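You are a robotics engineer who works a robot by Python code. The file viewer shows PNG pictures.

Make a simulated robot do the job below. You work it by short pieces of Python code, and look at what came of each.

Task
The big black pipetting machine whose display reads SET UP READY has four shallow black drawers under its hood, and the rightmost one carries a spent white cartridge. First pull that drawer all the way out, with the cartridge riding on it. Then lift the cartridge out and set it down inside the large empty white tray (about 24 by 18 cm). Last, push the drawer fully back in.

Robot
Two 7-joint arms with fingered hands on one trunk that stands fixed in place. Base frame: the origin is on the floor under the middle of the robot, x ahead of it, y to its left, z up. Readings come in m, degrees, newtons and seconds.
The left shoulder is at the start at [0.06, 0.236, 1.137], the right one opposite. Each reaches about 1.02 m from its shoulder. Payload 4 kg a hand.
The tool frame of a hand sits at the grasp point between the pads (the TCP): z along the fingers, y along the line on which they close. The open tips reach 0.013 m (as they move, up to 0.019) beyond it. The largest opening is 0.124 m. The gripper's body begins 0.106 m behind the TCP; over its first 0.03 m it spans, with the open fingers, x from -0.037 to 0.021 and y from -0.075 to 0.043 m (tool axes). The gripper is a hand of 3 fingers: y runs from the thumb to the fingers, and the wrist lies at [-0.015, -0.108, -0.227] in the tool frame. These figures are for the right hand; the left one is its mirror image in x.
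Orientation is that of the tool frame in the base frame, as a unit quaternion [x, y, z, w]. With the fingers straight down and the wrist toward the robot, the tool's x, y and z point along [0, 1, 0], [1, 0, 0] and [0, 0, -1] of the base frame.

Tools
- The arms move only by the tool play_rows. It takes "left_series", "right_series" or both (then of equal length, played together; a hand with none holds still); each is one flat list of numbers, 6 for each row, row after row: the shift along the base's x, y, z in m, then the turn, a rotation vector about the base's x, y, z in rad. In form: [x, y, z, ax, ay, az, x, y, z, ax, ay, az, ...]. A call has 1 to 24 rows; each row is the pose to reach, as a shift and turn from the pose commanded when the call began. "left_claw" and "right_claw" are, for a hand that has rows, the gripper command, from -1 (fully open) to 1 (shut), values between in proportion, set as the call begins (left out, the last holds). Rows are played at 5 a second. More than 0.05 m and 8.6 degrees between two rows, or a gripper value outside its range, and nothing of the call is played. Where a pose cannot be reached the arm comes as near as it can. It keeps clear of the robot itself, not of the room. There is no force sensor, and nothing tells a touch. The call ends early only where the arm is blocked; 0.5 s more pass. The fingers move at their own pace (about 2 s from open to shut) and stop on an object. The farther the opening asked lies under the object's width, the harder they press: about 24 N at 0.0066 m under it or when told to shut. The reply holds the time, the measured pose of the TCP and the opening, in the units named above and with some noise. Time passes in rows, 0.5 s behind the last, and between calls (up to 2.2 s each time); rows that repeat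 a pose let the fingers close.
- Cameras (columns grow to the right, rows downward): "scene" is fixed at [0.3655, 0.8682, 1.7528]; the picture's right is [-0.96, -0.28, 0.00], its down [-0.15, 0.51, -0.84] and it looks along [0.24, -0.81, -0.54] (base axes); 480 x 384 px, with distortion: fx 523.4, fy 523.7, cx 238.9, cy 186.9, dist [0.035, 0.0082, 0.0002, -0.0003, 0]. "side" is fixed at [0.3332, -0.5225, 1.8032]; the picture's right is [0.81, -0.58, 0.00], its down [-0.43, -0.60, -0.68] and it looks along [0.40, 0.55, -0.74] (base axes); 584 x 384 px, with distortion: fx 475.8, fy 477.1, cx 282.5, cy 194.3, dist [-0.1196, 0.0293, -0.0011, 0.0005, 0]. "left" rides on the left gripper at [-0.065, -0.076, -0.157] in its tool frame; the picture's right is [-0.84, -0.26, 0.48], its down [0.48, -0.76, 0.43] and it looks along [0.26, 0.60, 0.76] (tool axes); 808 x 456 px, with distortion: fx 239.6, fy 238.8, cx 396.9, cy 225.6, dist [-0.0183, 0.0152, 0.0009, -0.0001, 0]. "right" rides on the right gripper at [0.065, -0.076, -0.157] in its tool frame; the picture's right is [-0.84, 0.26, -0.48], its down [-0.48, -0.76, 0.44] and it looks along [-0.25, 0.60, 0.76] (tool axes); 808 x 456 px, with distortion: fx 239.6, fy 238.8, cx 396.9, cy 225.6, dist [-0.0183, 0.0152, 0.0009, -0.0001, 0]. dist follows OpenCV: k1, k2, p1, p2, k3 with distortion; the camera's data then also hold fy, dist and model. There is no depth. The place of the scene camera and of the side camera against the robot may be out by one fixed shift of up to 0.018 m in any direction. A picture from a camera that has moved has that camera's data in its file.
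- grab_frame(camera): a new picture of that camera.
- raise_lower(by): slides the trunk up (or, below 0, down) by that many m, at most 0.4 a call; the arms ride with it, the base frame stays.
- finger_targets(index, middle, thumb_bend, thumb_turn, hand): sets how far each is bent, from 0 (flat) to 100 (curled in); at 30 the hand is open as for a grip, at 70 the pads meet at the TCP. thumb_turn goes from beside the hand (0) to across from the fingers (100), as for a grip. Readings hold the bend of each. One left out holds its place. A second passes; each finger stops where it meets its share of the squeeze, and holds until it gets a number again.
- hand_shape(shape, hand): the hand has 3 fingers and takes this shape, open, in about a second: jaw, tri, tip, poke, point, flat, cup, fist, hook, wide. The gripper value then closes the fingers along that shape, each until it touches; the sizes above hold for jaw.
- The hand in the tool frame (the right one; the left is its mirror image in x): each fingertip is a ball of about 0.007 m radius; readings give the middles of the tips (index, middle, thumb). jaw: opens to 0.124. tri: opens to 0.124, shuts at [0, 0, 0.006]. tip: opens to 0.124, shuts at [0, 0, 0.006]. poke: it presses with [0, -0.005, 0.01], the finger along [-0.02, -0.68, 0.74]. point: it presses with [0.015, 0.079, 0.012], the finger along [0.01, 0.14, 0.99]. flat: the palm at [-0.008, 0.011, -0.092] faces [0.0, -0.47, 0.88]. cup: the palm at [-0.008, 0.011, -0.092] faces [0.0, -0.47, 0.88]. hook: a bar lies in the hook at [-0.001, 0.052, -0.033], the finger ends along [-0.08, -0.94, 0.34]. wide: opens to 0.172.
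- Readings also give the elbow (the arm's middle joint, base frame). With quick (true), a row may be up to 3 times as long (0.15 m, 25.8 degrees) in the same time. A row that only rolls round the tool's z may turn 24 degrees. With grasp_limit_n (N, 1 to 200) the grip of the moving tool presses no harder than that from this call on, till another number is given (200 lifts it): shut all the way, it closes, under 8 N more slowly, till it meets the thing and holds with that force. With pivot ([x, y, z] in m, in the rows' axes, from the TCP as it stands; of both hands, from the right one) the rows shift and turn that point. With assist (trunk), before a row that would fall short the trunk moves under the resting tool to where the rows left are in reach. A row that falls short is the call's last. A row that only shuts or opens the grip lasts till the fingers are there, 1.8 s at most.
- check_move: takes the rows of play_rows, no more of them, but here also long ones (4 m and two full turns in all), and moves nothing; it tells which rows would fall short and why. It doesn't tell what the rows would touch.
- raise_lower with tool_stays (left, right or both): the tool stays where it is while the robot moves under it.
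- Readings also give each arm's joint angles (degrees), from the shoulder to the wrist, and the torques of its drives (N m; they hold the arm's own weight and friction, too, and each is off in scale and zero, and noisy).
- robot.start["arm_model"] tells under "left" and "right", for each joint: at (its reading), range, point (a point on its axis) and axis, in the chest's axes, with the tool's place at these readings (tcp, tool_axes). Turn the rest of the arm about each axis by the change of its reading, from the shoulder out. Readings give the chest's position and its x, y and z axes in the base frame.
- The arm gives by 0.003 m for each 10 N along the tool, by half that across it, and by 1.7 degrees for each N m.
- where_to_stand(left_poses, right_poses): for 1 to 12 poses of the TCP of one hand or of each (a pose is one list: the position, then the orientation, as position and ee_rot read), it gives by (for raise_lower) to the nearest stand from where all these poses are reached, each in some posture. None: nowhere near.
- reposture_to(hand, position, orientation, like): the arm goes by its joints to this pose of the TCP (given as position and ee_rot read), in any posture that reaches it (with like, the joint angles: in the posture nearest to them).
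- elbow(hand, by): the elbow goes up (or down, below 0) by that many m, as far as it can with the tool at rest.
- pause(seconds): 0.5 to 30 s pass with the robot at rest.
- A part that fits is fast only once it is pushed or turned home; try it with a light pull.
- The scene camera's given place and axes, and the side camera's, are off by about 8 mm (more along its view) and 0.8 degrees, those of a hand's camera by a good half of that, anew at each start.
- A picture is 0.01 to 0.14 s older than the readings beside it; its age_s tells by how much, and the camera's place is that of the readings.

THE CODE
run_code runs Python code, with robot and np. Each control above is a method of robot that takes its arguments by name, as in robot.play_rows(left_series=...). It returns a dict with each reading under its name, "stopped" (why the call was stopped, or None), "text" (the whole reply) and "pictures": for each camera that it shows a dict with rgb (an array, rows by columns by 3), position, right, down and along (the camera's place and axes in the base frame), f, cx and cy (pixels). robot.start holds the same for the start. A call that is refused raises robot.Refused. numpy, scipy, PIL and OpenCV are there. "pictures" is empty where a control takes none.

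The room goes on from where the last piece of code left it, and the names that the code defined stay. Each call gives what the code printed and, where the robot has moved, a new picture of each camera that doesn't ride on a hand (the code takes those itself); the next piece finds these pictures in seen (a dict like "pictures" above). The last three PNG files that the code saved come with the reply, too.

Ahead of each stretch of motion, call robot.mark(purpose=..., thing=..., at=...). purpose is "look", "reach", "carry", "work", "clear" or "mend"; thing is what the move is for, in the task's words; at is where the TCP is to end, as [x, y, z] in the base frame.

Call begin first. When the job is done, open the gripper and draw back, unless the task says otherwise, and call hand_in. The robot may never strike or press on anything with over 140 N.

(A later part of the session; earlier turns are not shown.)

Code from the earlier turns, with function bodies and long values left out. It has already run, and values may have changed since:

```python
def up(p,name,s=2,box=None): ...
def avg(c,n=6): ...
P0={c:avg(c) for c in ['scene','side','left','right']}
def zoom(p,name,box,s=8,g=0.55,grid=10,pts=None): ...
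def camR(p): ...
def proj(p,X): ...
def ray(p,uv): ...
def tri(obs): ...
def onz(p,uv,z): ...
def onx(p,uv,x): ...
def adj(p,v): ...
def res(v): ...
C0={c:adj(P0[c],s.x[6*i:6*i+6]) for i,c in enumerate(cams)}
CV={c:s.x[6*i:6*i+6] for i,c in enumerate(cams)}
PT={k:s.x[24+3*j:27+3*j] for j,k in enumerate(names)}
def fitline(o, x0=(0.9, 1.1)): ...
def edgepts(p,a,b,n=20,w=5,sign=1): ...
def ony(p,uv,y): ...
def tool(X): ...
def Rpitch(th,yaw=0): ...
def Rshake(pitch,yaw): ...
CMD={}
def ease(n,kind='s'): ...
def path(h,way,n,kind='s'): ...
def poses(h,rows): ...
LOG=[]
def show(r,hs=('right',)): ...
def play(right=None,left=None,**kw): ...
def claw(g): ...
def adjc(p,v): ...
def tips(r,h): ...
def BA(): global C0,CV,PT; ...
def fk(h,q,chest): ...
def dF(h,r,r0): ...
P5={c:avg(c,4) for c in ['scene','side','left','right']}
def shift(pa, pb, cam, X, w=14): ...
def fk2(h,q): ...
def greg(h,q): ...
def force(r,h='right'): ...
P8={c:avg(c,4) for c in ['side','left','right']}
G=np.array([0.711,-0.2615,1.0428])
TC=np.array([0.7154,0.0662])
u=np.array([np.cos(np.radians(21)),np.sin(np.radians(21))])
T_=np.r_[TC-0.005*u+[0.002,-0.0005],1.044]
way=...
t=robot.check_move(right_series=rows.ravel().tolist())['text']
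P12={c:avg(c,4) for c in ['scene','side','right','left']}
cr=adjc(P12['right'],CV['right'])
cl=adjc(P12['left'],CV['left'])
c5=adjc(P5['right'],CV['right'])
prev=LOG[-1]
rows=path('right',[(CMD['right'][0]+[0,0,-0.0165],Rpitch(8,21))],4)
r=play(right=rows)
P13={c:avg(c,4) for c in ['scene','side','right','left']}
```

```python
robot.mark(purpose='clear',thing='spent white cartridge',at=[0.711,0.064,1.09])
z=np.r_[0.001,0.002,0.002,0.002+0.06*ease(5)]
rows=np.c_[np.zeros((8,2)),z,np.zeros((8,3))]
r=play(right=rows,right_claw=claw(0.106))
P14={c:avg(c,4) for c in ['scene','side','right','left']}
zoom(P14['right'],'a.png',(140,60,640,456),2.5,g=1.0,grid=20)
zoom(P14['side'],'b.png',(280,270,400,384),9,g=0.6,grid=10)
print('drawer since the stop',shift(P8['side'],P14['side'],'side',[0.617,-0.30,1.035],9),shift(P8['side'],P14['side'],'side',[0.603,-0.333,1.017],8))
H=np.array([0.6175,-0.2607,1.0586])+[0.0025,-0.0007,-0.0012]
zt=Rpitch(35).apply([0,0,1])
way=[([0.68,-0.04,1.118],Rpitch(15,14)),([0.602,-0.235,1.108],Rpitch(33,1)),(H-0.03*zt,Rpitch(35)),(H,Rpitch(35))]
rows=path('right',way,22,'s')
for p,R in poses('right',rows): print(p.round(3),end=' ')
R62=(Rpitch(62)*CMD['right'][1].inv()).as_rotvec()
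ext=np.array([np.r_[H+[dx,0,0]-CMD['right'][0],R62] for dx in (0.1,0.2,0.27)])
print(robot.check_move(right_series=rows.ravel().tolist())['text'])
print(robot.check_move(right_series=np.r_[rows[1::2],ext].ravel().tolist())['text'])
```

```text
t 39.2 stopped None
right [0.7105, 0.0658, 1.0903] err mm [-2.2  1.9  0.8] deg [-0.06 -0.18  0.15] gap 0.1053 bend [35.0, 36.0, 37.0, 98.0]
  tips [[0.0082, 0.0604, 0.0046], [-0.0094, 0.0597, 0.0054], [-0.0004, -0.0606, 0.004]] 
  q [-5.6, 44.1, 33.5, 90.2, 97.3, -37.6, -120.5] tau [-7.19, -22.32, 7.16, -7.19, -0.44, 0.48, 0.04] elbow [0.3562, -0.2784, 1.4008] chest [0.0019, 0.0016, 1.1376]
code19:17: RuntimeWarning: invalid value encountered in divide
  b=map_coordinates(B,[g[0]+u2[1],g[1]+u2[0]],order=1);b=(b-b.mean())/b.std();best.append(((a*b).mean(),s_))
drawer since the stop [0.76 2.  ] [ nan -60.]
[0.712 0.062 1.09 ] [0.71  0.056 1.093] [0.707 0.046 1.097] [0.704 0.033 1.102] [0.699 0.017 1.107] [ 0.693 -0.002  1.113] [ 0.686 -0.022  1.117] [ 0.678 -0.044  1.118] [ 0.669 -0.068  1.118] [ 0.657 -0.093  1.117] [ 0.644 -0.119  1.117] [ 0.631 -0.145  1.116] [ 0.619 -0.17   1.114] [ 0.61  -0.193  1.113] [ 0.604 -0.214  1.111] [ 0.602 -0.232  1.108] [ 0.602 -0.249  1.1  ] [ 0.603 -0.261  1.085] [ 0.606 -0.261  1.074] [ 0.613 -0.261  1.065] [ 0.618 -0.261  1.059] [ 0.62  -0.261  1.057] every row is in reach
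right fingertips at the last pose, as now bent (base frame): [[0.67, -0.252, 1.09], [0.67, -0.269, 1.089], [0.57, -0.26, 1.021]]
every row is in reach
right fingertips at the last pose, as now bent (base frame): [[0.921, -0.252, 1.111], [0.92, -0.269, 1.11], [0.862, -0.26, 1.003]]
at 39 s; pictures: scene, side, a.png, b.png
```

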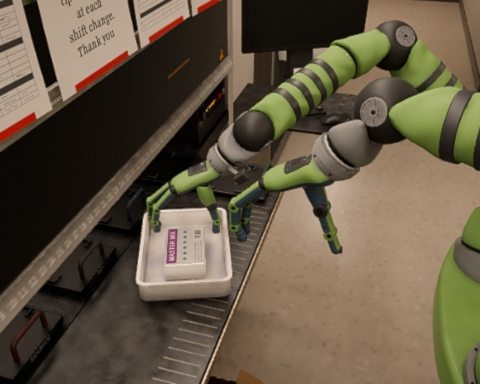

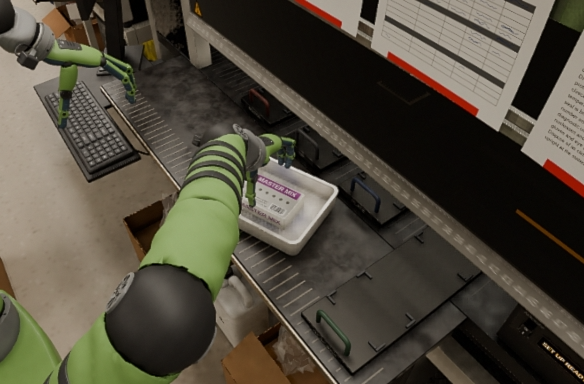

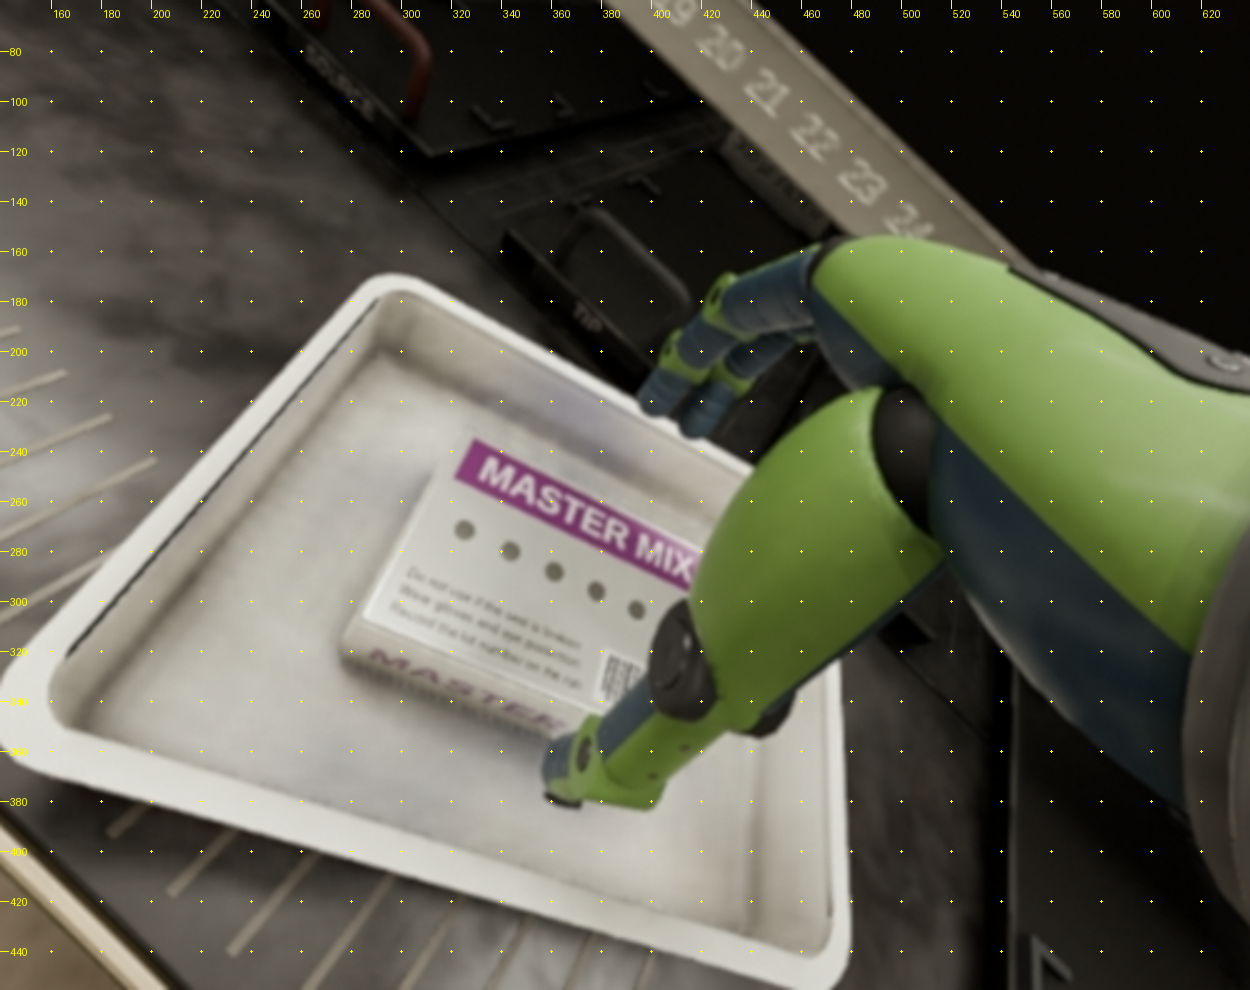

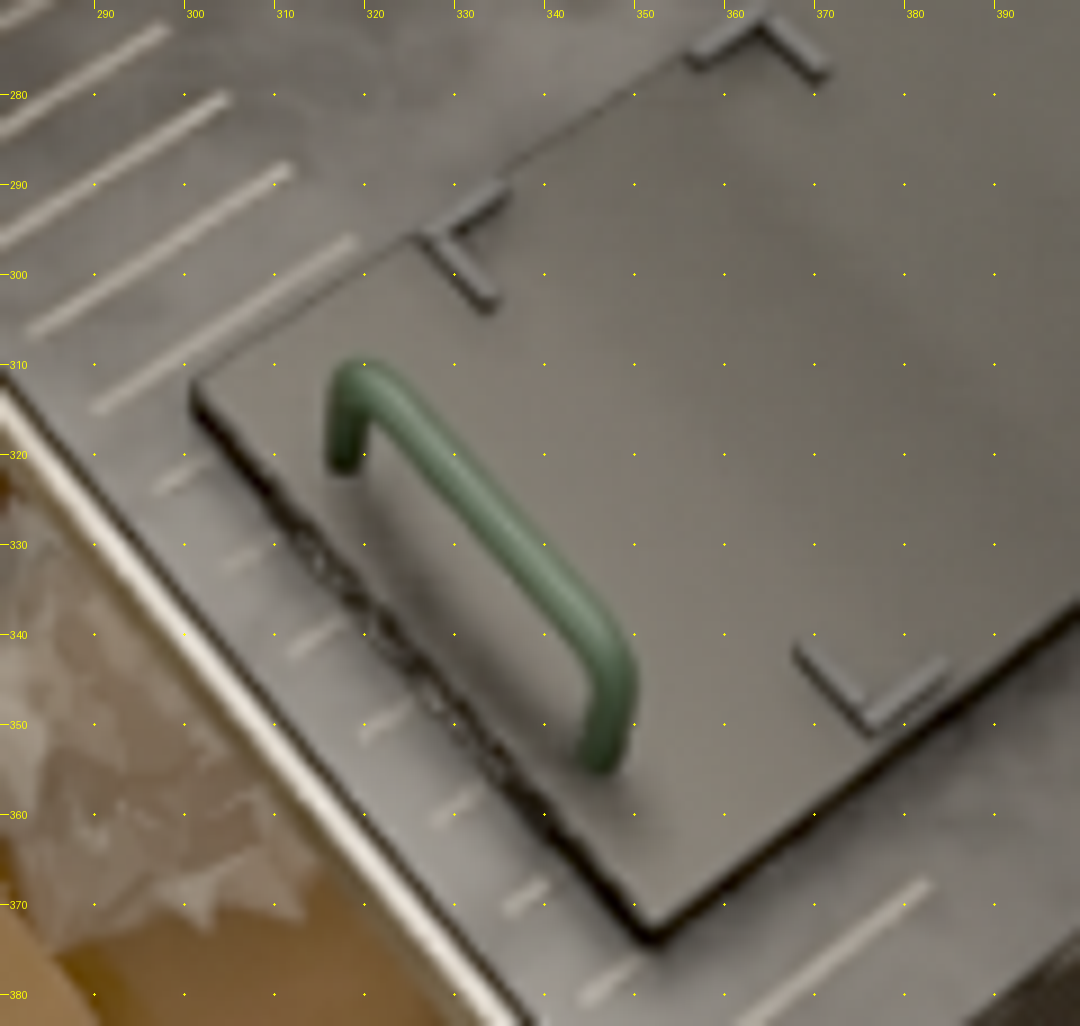

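```python
robot.mark(purpose='reach',thing='handle of the rightmost drawer',at=[0.618,-0.261,1.059])
r=play(right=rows,right_claw=claw(0.038))
print(force(r))
P15={c:avg(c,4) for c in ['side','right']}
zoom(P15['right'],'a.png',(280,150,520,370),5,g=0.6,grid=20)
zoom(P15['side'],'b.png',(280,270,400,384),9,g=0.6,grid=10)
c15=adjc(P15['right'],CV['right'])
```

```text
t 44.2 stopped None
right [0.617, -0.2601, 1.0591] err mm [-3.   1.3  1.7] deg [0.05 0.03 0.1 ] gap 0.0382 bend [58.0, 58.0, 58.0, 100.0]
  tips [[0.0079, 0.0259, 0.0045], [-0.0096, 0.0265, 0.0054], [-0.0002, -0.0274, 0.0083]] 
  q [31.3, 16.8, 30.2, 139.0, 8.3, -47.7, -33.6] tau [-4.41, -14.36, 3.94, -5.15, -0.4, -1.03, 0.04] elbow [0.1963, -0.4206, 1.4644] chest [0.0021, 0.0001, 1.1361]
(array([ 4.2,  0.5, -3.1]), array([-0.4,  1.2, -0.8, -0.6,  0.3,  0.2, -0. ]))
at 44 s; pictures: scene, side, a.png, b.png
```

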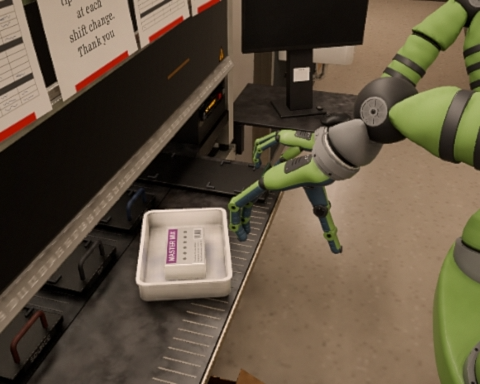

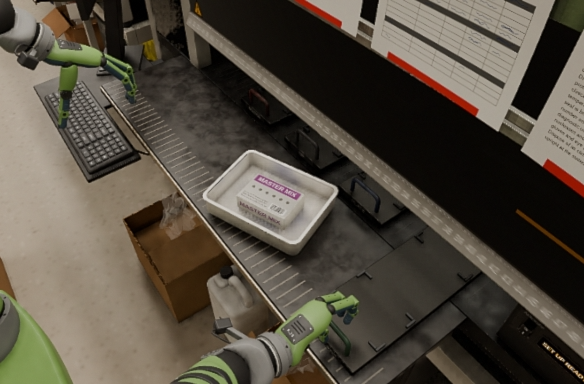

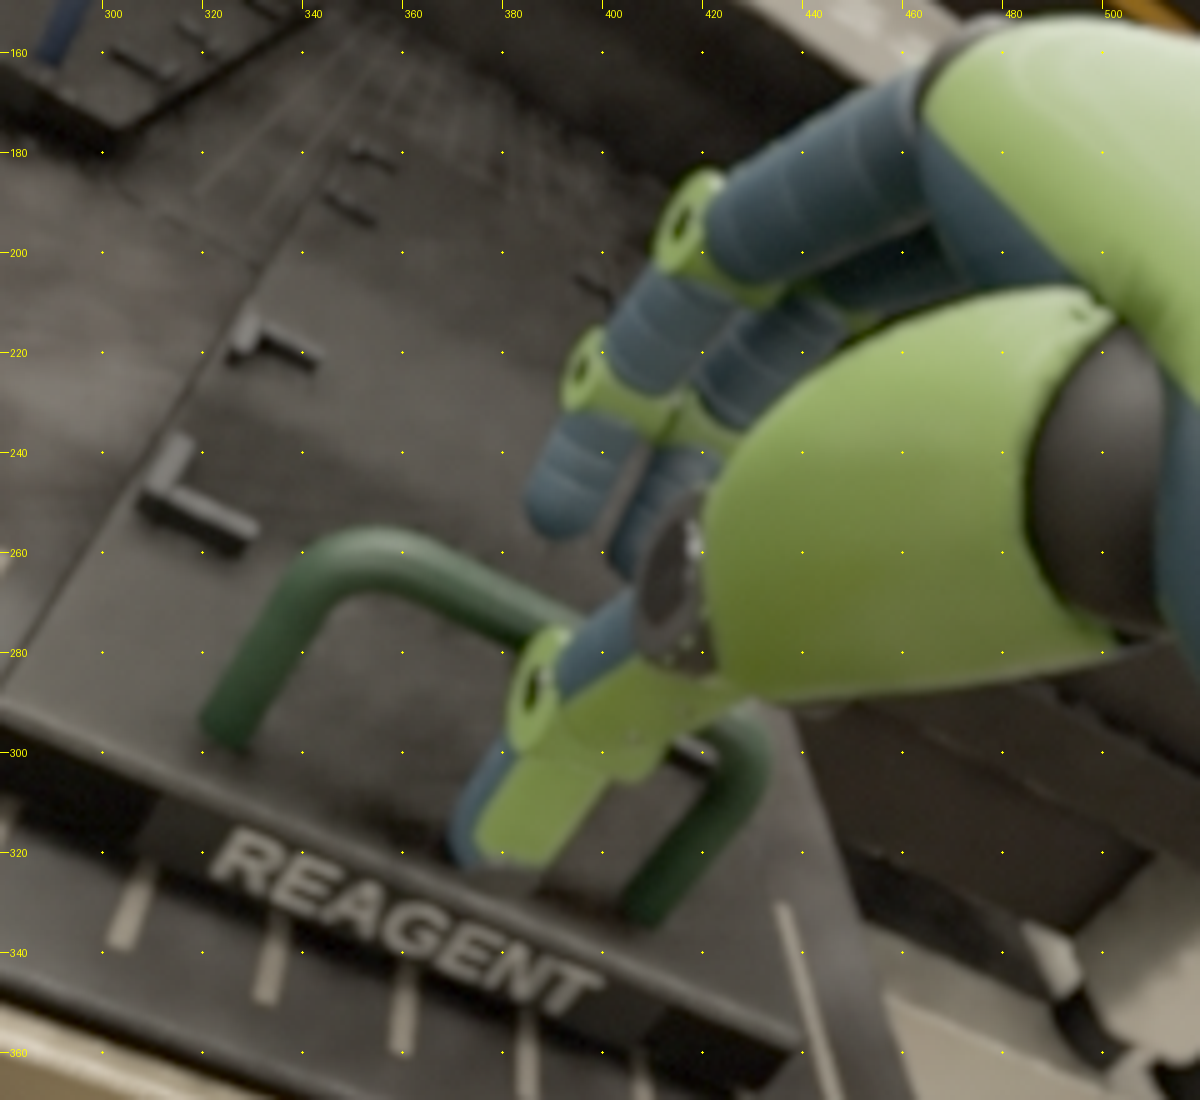

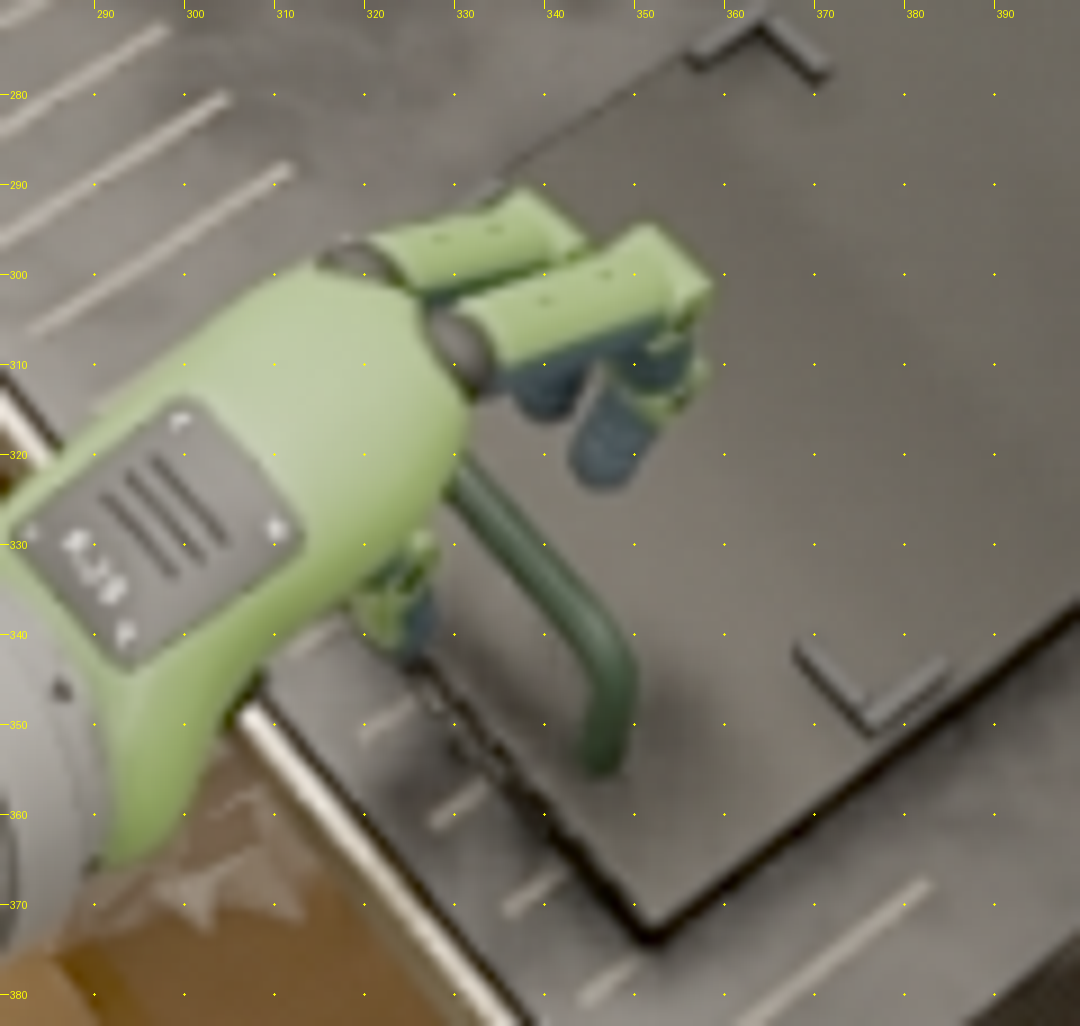

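```python
r=play(right=np.zeros((1,6)),right_claw=1.0)
print(force(r))
assert 0.003<r['right_finger_gap']<0.014
p0,R0=CMD['right'];n=20
e=ease(n,'s');X=0.8905-p0[0]
def sm(t): t=np.clip(t,0,1);return t*t*(3-2*t)
rows=np.array([np.r_[X*s_,0,0.0006*s_,(Rpitch(35+27*sm((X*s_-0.0)/0.15))*R0.inv()).as_rotvec()] for s_ in e])
t=robot.check_move(right_series=rows.ravel().tolist())['text'];print(t)
assert t.startswith('every row')
robot.mark(purpose='work',thing='rightmost drawer',at=[0.888,-0.26,1.059])
r=play(right=rows)
print(force(r))
P16={c:avg(c,6) for c in ['scene','side','right']}
zoom(P16['right'],'a.png',(280,150,520,370),5,g=0.6,grid=20)
zoom(P16['side'],'b.png',(380,200,510,320),9)
print('against the start',shift(P0['side'],P16['side'],'side',[0.876,-0.325,1.017],7),shift(P0['side'],P16['side'],'side',[0.886,-0.30,1.03],5))
```

```text
t 46.0 stopped None
right [0.6173, -0.2601, 1.0591] err mm [-2.7  1.3  1.7] deg [ 0.   -0.08  0.  ] gap 0.0062 bend [68.0, 68.0, 67.0, 100.0]
  tips [[0.0085, 0.0105, 0.0052], [-0.0093, 0.0101, 0.0054], [-0.0006, -0.0111, 0.0082]] 
  q [31.3, 16.9, 30.2, 139.0, 8.4, -47.8, -33.6] tau [-3.98, -13.44, 3.96, -3.83, -0.4, -0.57, 0.04] elbow [0.1986, -0.4177, 1.4646] chest [0.0022, 0.0001, 1.1361]
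(array([ 2.7,  1. , -4.6]), array([ 0. ,  2.2, -0.7,  0.7,  0.3,  0.6, -0. ]))
every row is in reach
right fingertips at the last pose, as now bent (base frame): [[0.897, -0.251, 1.066], [0.897, -0.269, 1.066], [0.89, -0.26, 1.046]]
t 50.4 stopped None
right [0.8847, -0.2602, 1.0581] err mm [-5.8  1.2  0.1] deg [0.03 0.35 0.11] gap 0.0052 bend [68.0, 68.0, 68.0, 100.0]
  tips [[0.0058, 0.01, 0.0054], [-0.0073, 0.0098, 0.0056], [0.0, -0.0117, 0.0075]] 
  q [24.9, 52.6, 27.0, 95.0, -15.3, -59.1, -32.1] tau [-7.29, -25.22, 6.63, -6.74, -0.19, -1.09, 0.04] elbow [0.3735, -0.4261, 1.2954] chest [0.0015, 0.0, 1.1352]
(array([ 8.9, -1. , -1.8]), array([ 0.7,  0.3, -1. , -2.3,  0.6,  0.2, -0. ]))
against the start [1.  0.4] [ 0.99 -0.6 ]
at 50 s; pictures: scene, side, a.png, b.png
```

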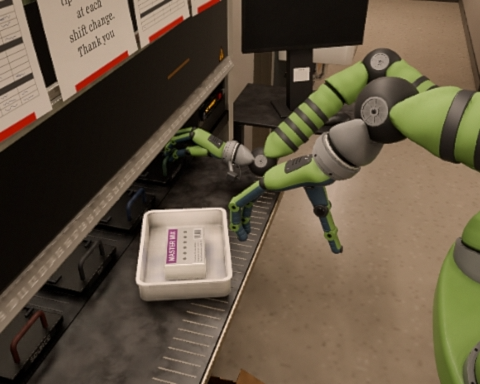

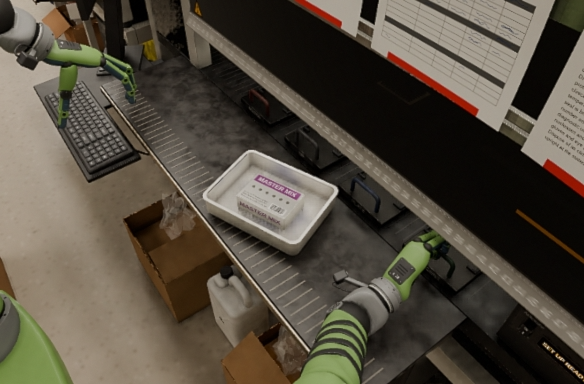

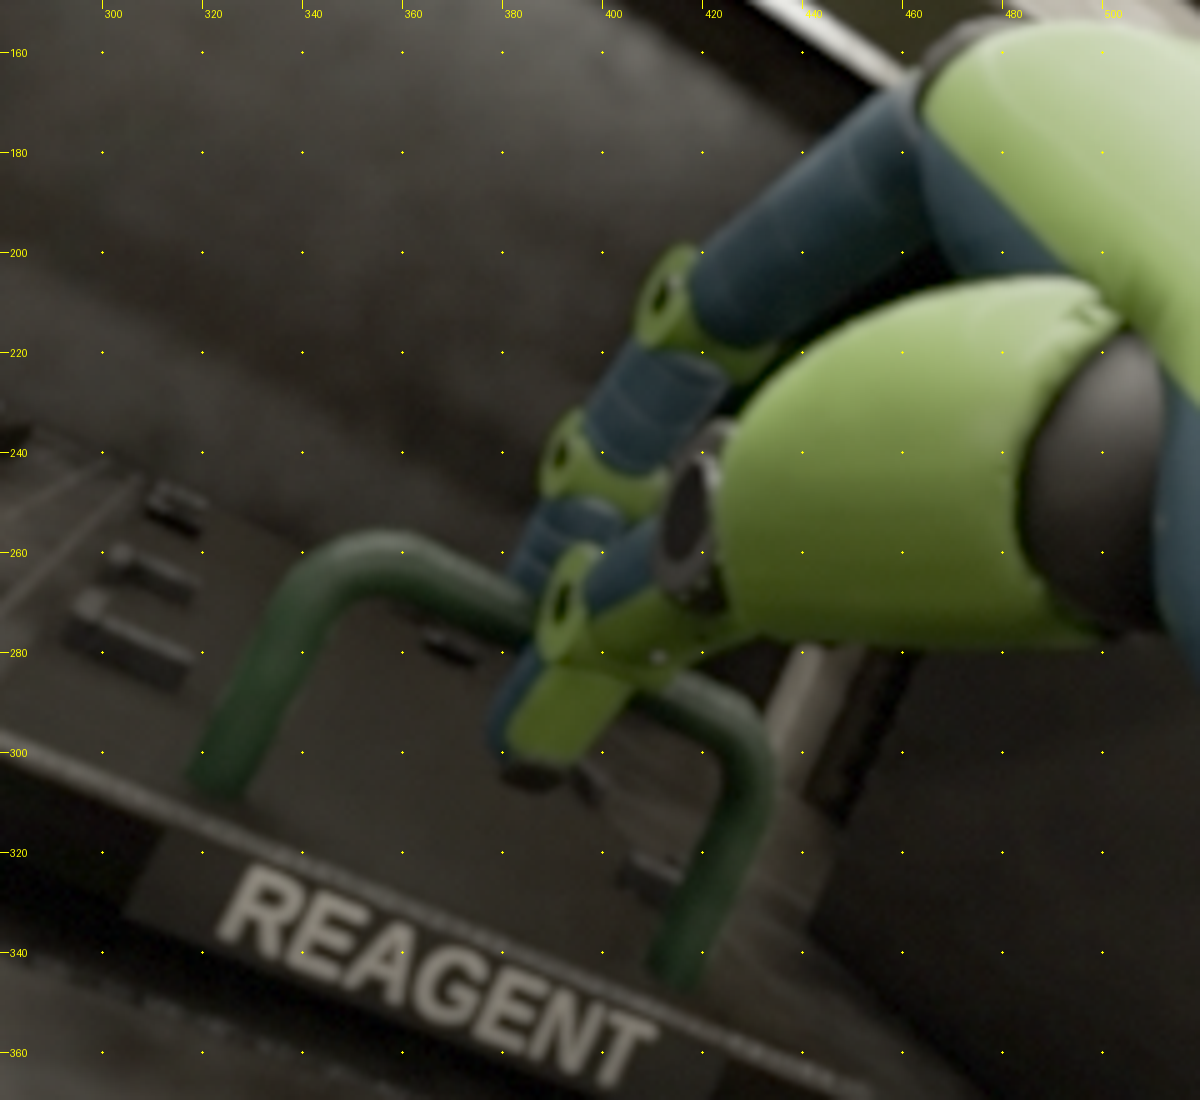

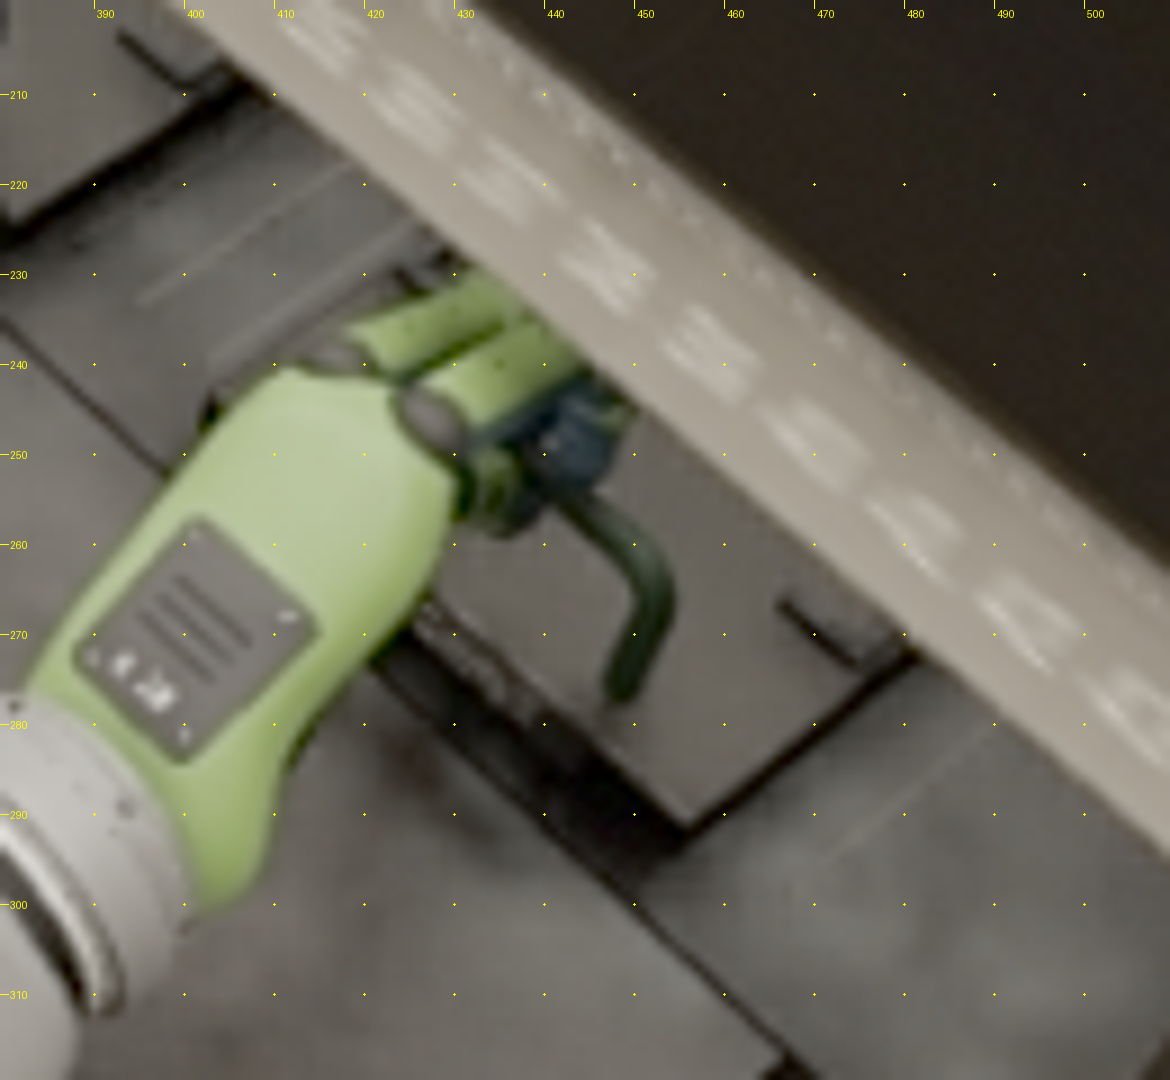

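```python
robot.mark(purpose='clear',thing='handle of the rightmost drawer',at=[0.68,-0.27,1.15])
way=[([0.85,-0.2614,1.068],Rpitch(62)),([0.79,-0.2614,1.085],Rpitch(61)),([0.68,-0.27,1.15],Rpitch(48))]
rows=np.r_[np.zeros((4,6)),path('right',way,12,'s')]
t=robot.check_move(right_series=rows.ravel().tolist())['text'];print(t)
assert t.startswith('every row')
r=play(right=rows,right_claw=claw(0.036))
P17={c:avg(c,6) for c in ['scene','side','right']}
zoom(P17['side'],'a.png',(180,90,530,330),4,g=0.6,grid=0)
zoom(P17['right'],'b.png',(0,0,808,456),2,g=0.6,grid=0)
print('against the start',shift(P0['side'],P17['side'],'side',[0.876,-0.325,1.017],7),shift(P0['side'],P17['side'],'side',[0.886,-0.26,1.05],10))
print('tray',shift(P0['side'],P17['side'],'side',PT['trBL'],8),shift(P0['side'],P17['side'],'side',PT['trFL'],8))
```

```text
every row is in reach
right fingertips at the last pose, as now bent (base frame): [[0.688, -0.263, 1.156], [0.689, -0.277, 1.155], [0.675, -0.269, 1.139]]
t 55.2 stopped None
right [0.6783, -0.2689, 1.1522] err mm [-1.7  1.1  2.2] deg [0.12 0.12 0.14] gap 0.0358 bend [58.0, 58.0, 58.0, 100.0]
  tips [[0.0076, 0.0253, 0.0055], [-0.0083, 0.0249, 0.0045], [0.0, -0.0263, 0.0076]] 
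  q [31.3, 15.1, 31.9, 131.3, 2.5, -49.6, -29.5] tau [-4.06, -15.57, 4.16, -6.21, -0.46, -0.94, 0.11] elbow [0.1844, -0.4122, 1.4728] chest [0.0018, -0.0005, 1.137]
against the start [1.  0.2] [ 0.4 -0.2]
tray [1. 0.] [1. 0.]
at 55 s; pictures: scene, side, a.png, b.png
```

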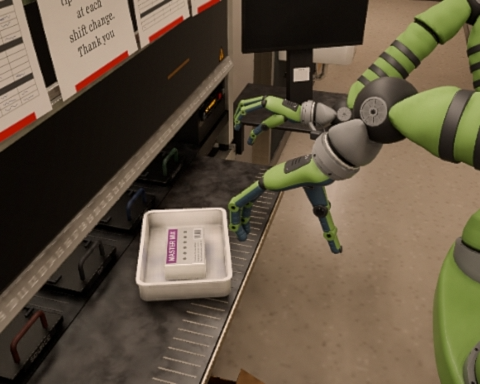

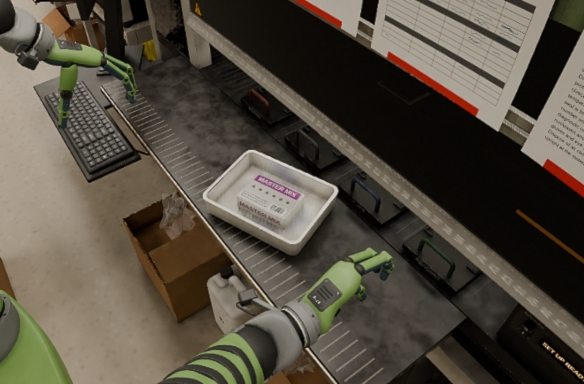

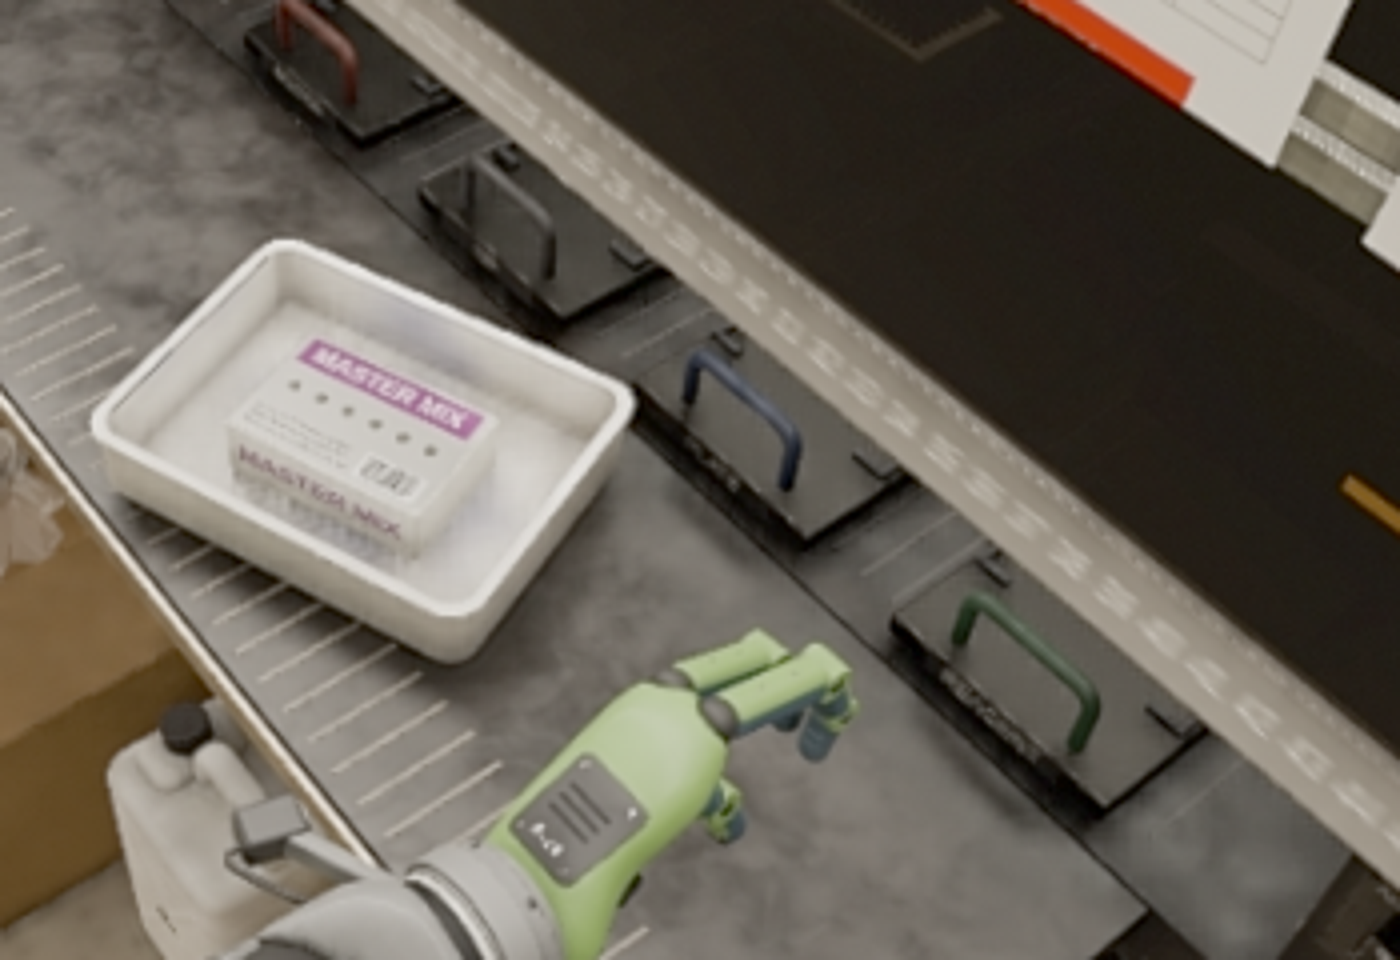

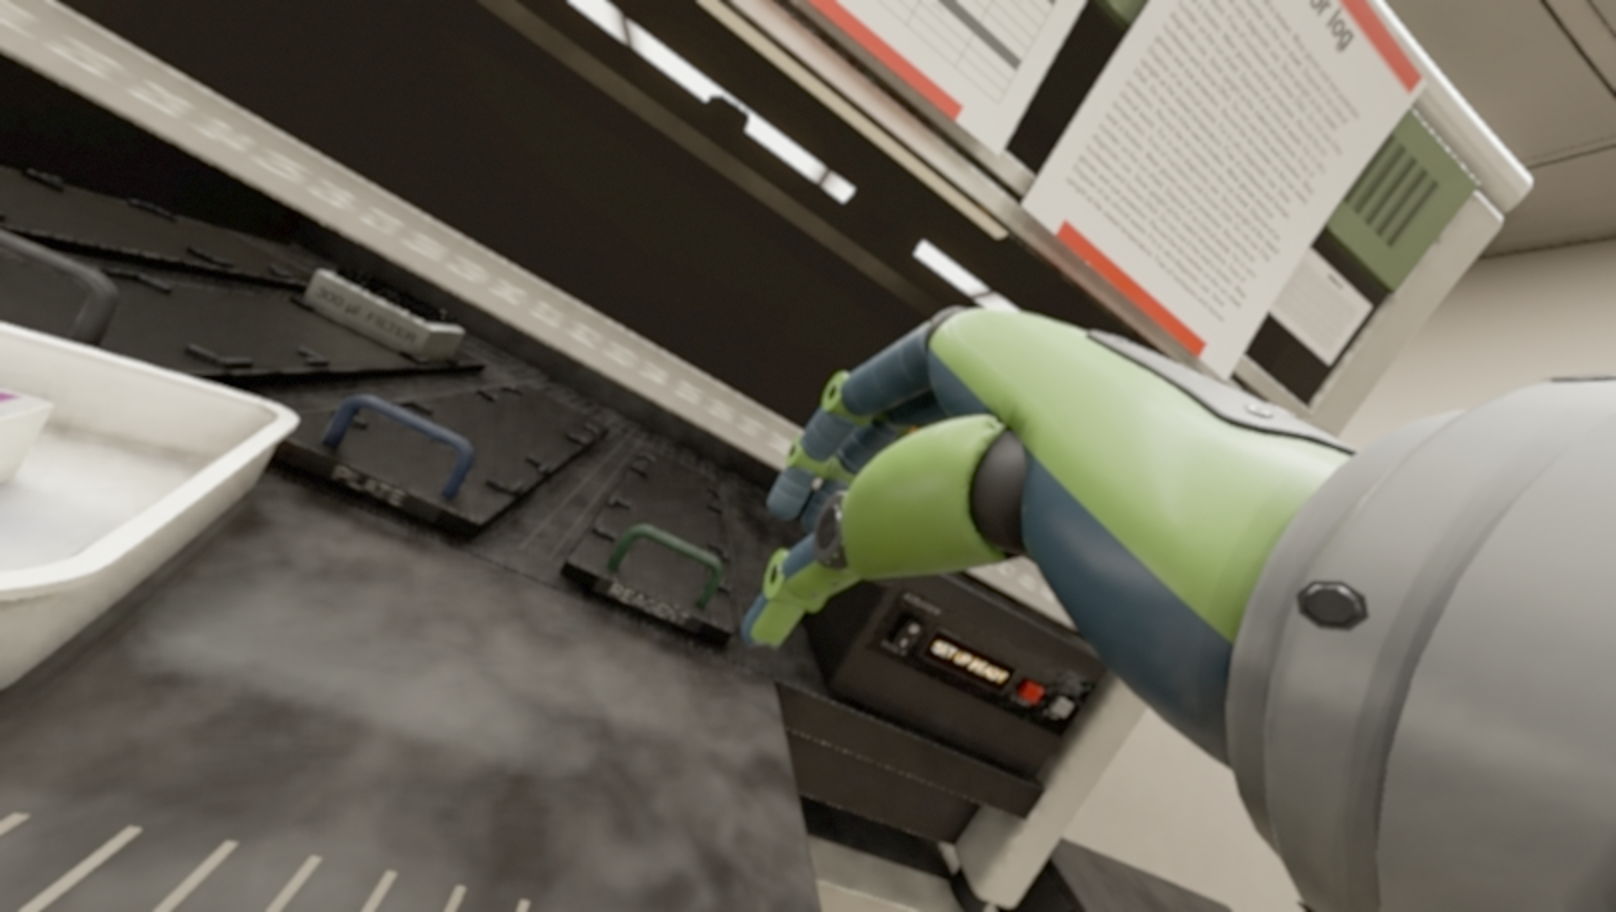

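```python
robot.mark(purpose='clear',thing='rightmost drawer',at=[0.62,-0.30,1.22])
rows=path('right',[([0.62,-0.30,1.22],Rpitch(35))],7)
t=robot.check_move(right_series=rows.ravel().tolist())['text'];print(t)
assert t.startswith('every row')
r=play(right=rows,right_claw=-1.0)
P18=avg('side',4)
print('drawer against the start',shift(P0['side'],P18,'side',[0.876,-0.325,1.017],7))
```

```text
every row is in reach
right fingertips at the last pose, as now bent (base frame): [[0.641, -0.291, 1.232], [0.641, -0.308, 1.232], [0.601, -0.299, 1.2]]
t 57.0 stopped None
right [0.618, -0.2988, 1.2219] err mm [-2.   1.2  1.9] deg [ 0.13 -0.05  0.13] gap 0.1172 bend [30.0, 30.0, 34.0, 98.0]
  tips [[0.0087, 0.0693, 0.0043], [-0.0098, 0.0687, 0.0049], [0.0, -0.0691, 0.002]] 
  q [32.8, -5.2, 30.7, 128.7, 9.8, -17.5, -26.5] tau [-2.49, -10.73, 3.18, -8.68, -0.1, -0.9, 0.1] elbow [0.0653, -0.3518, 1.5185] chest [0.0015, -0.0004, 1.137]
drawer against the start [1. 0.]
at 58 s; pictures: scene, side
```

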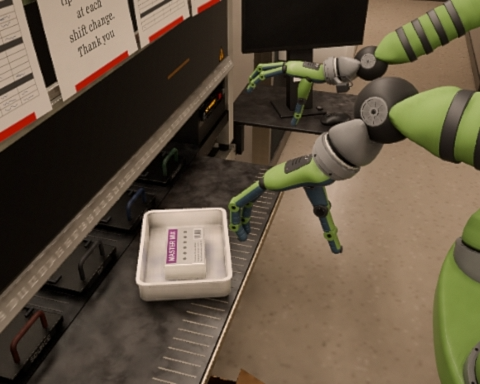

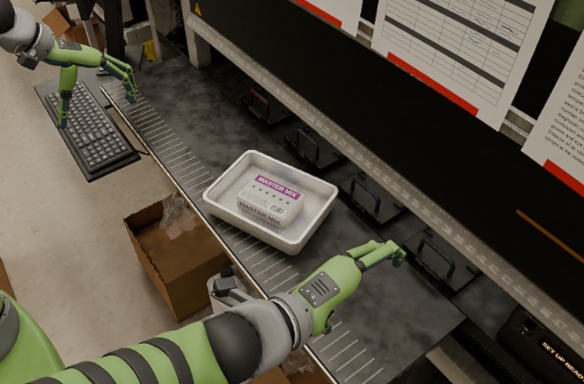

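Request:
hand_in()

```text
Handed in.
```

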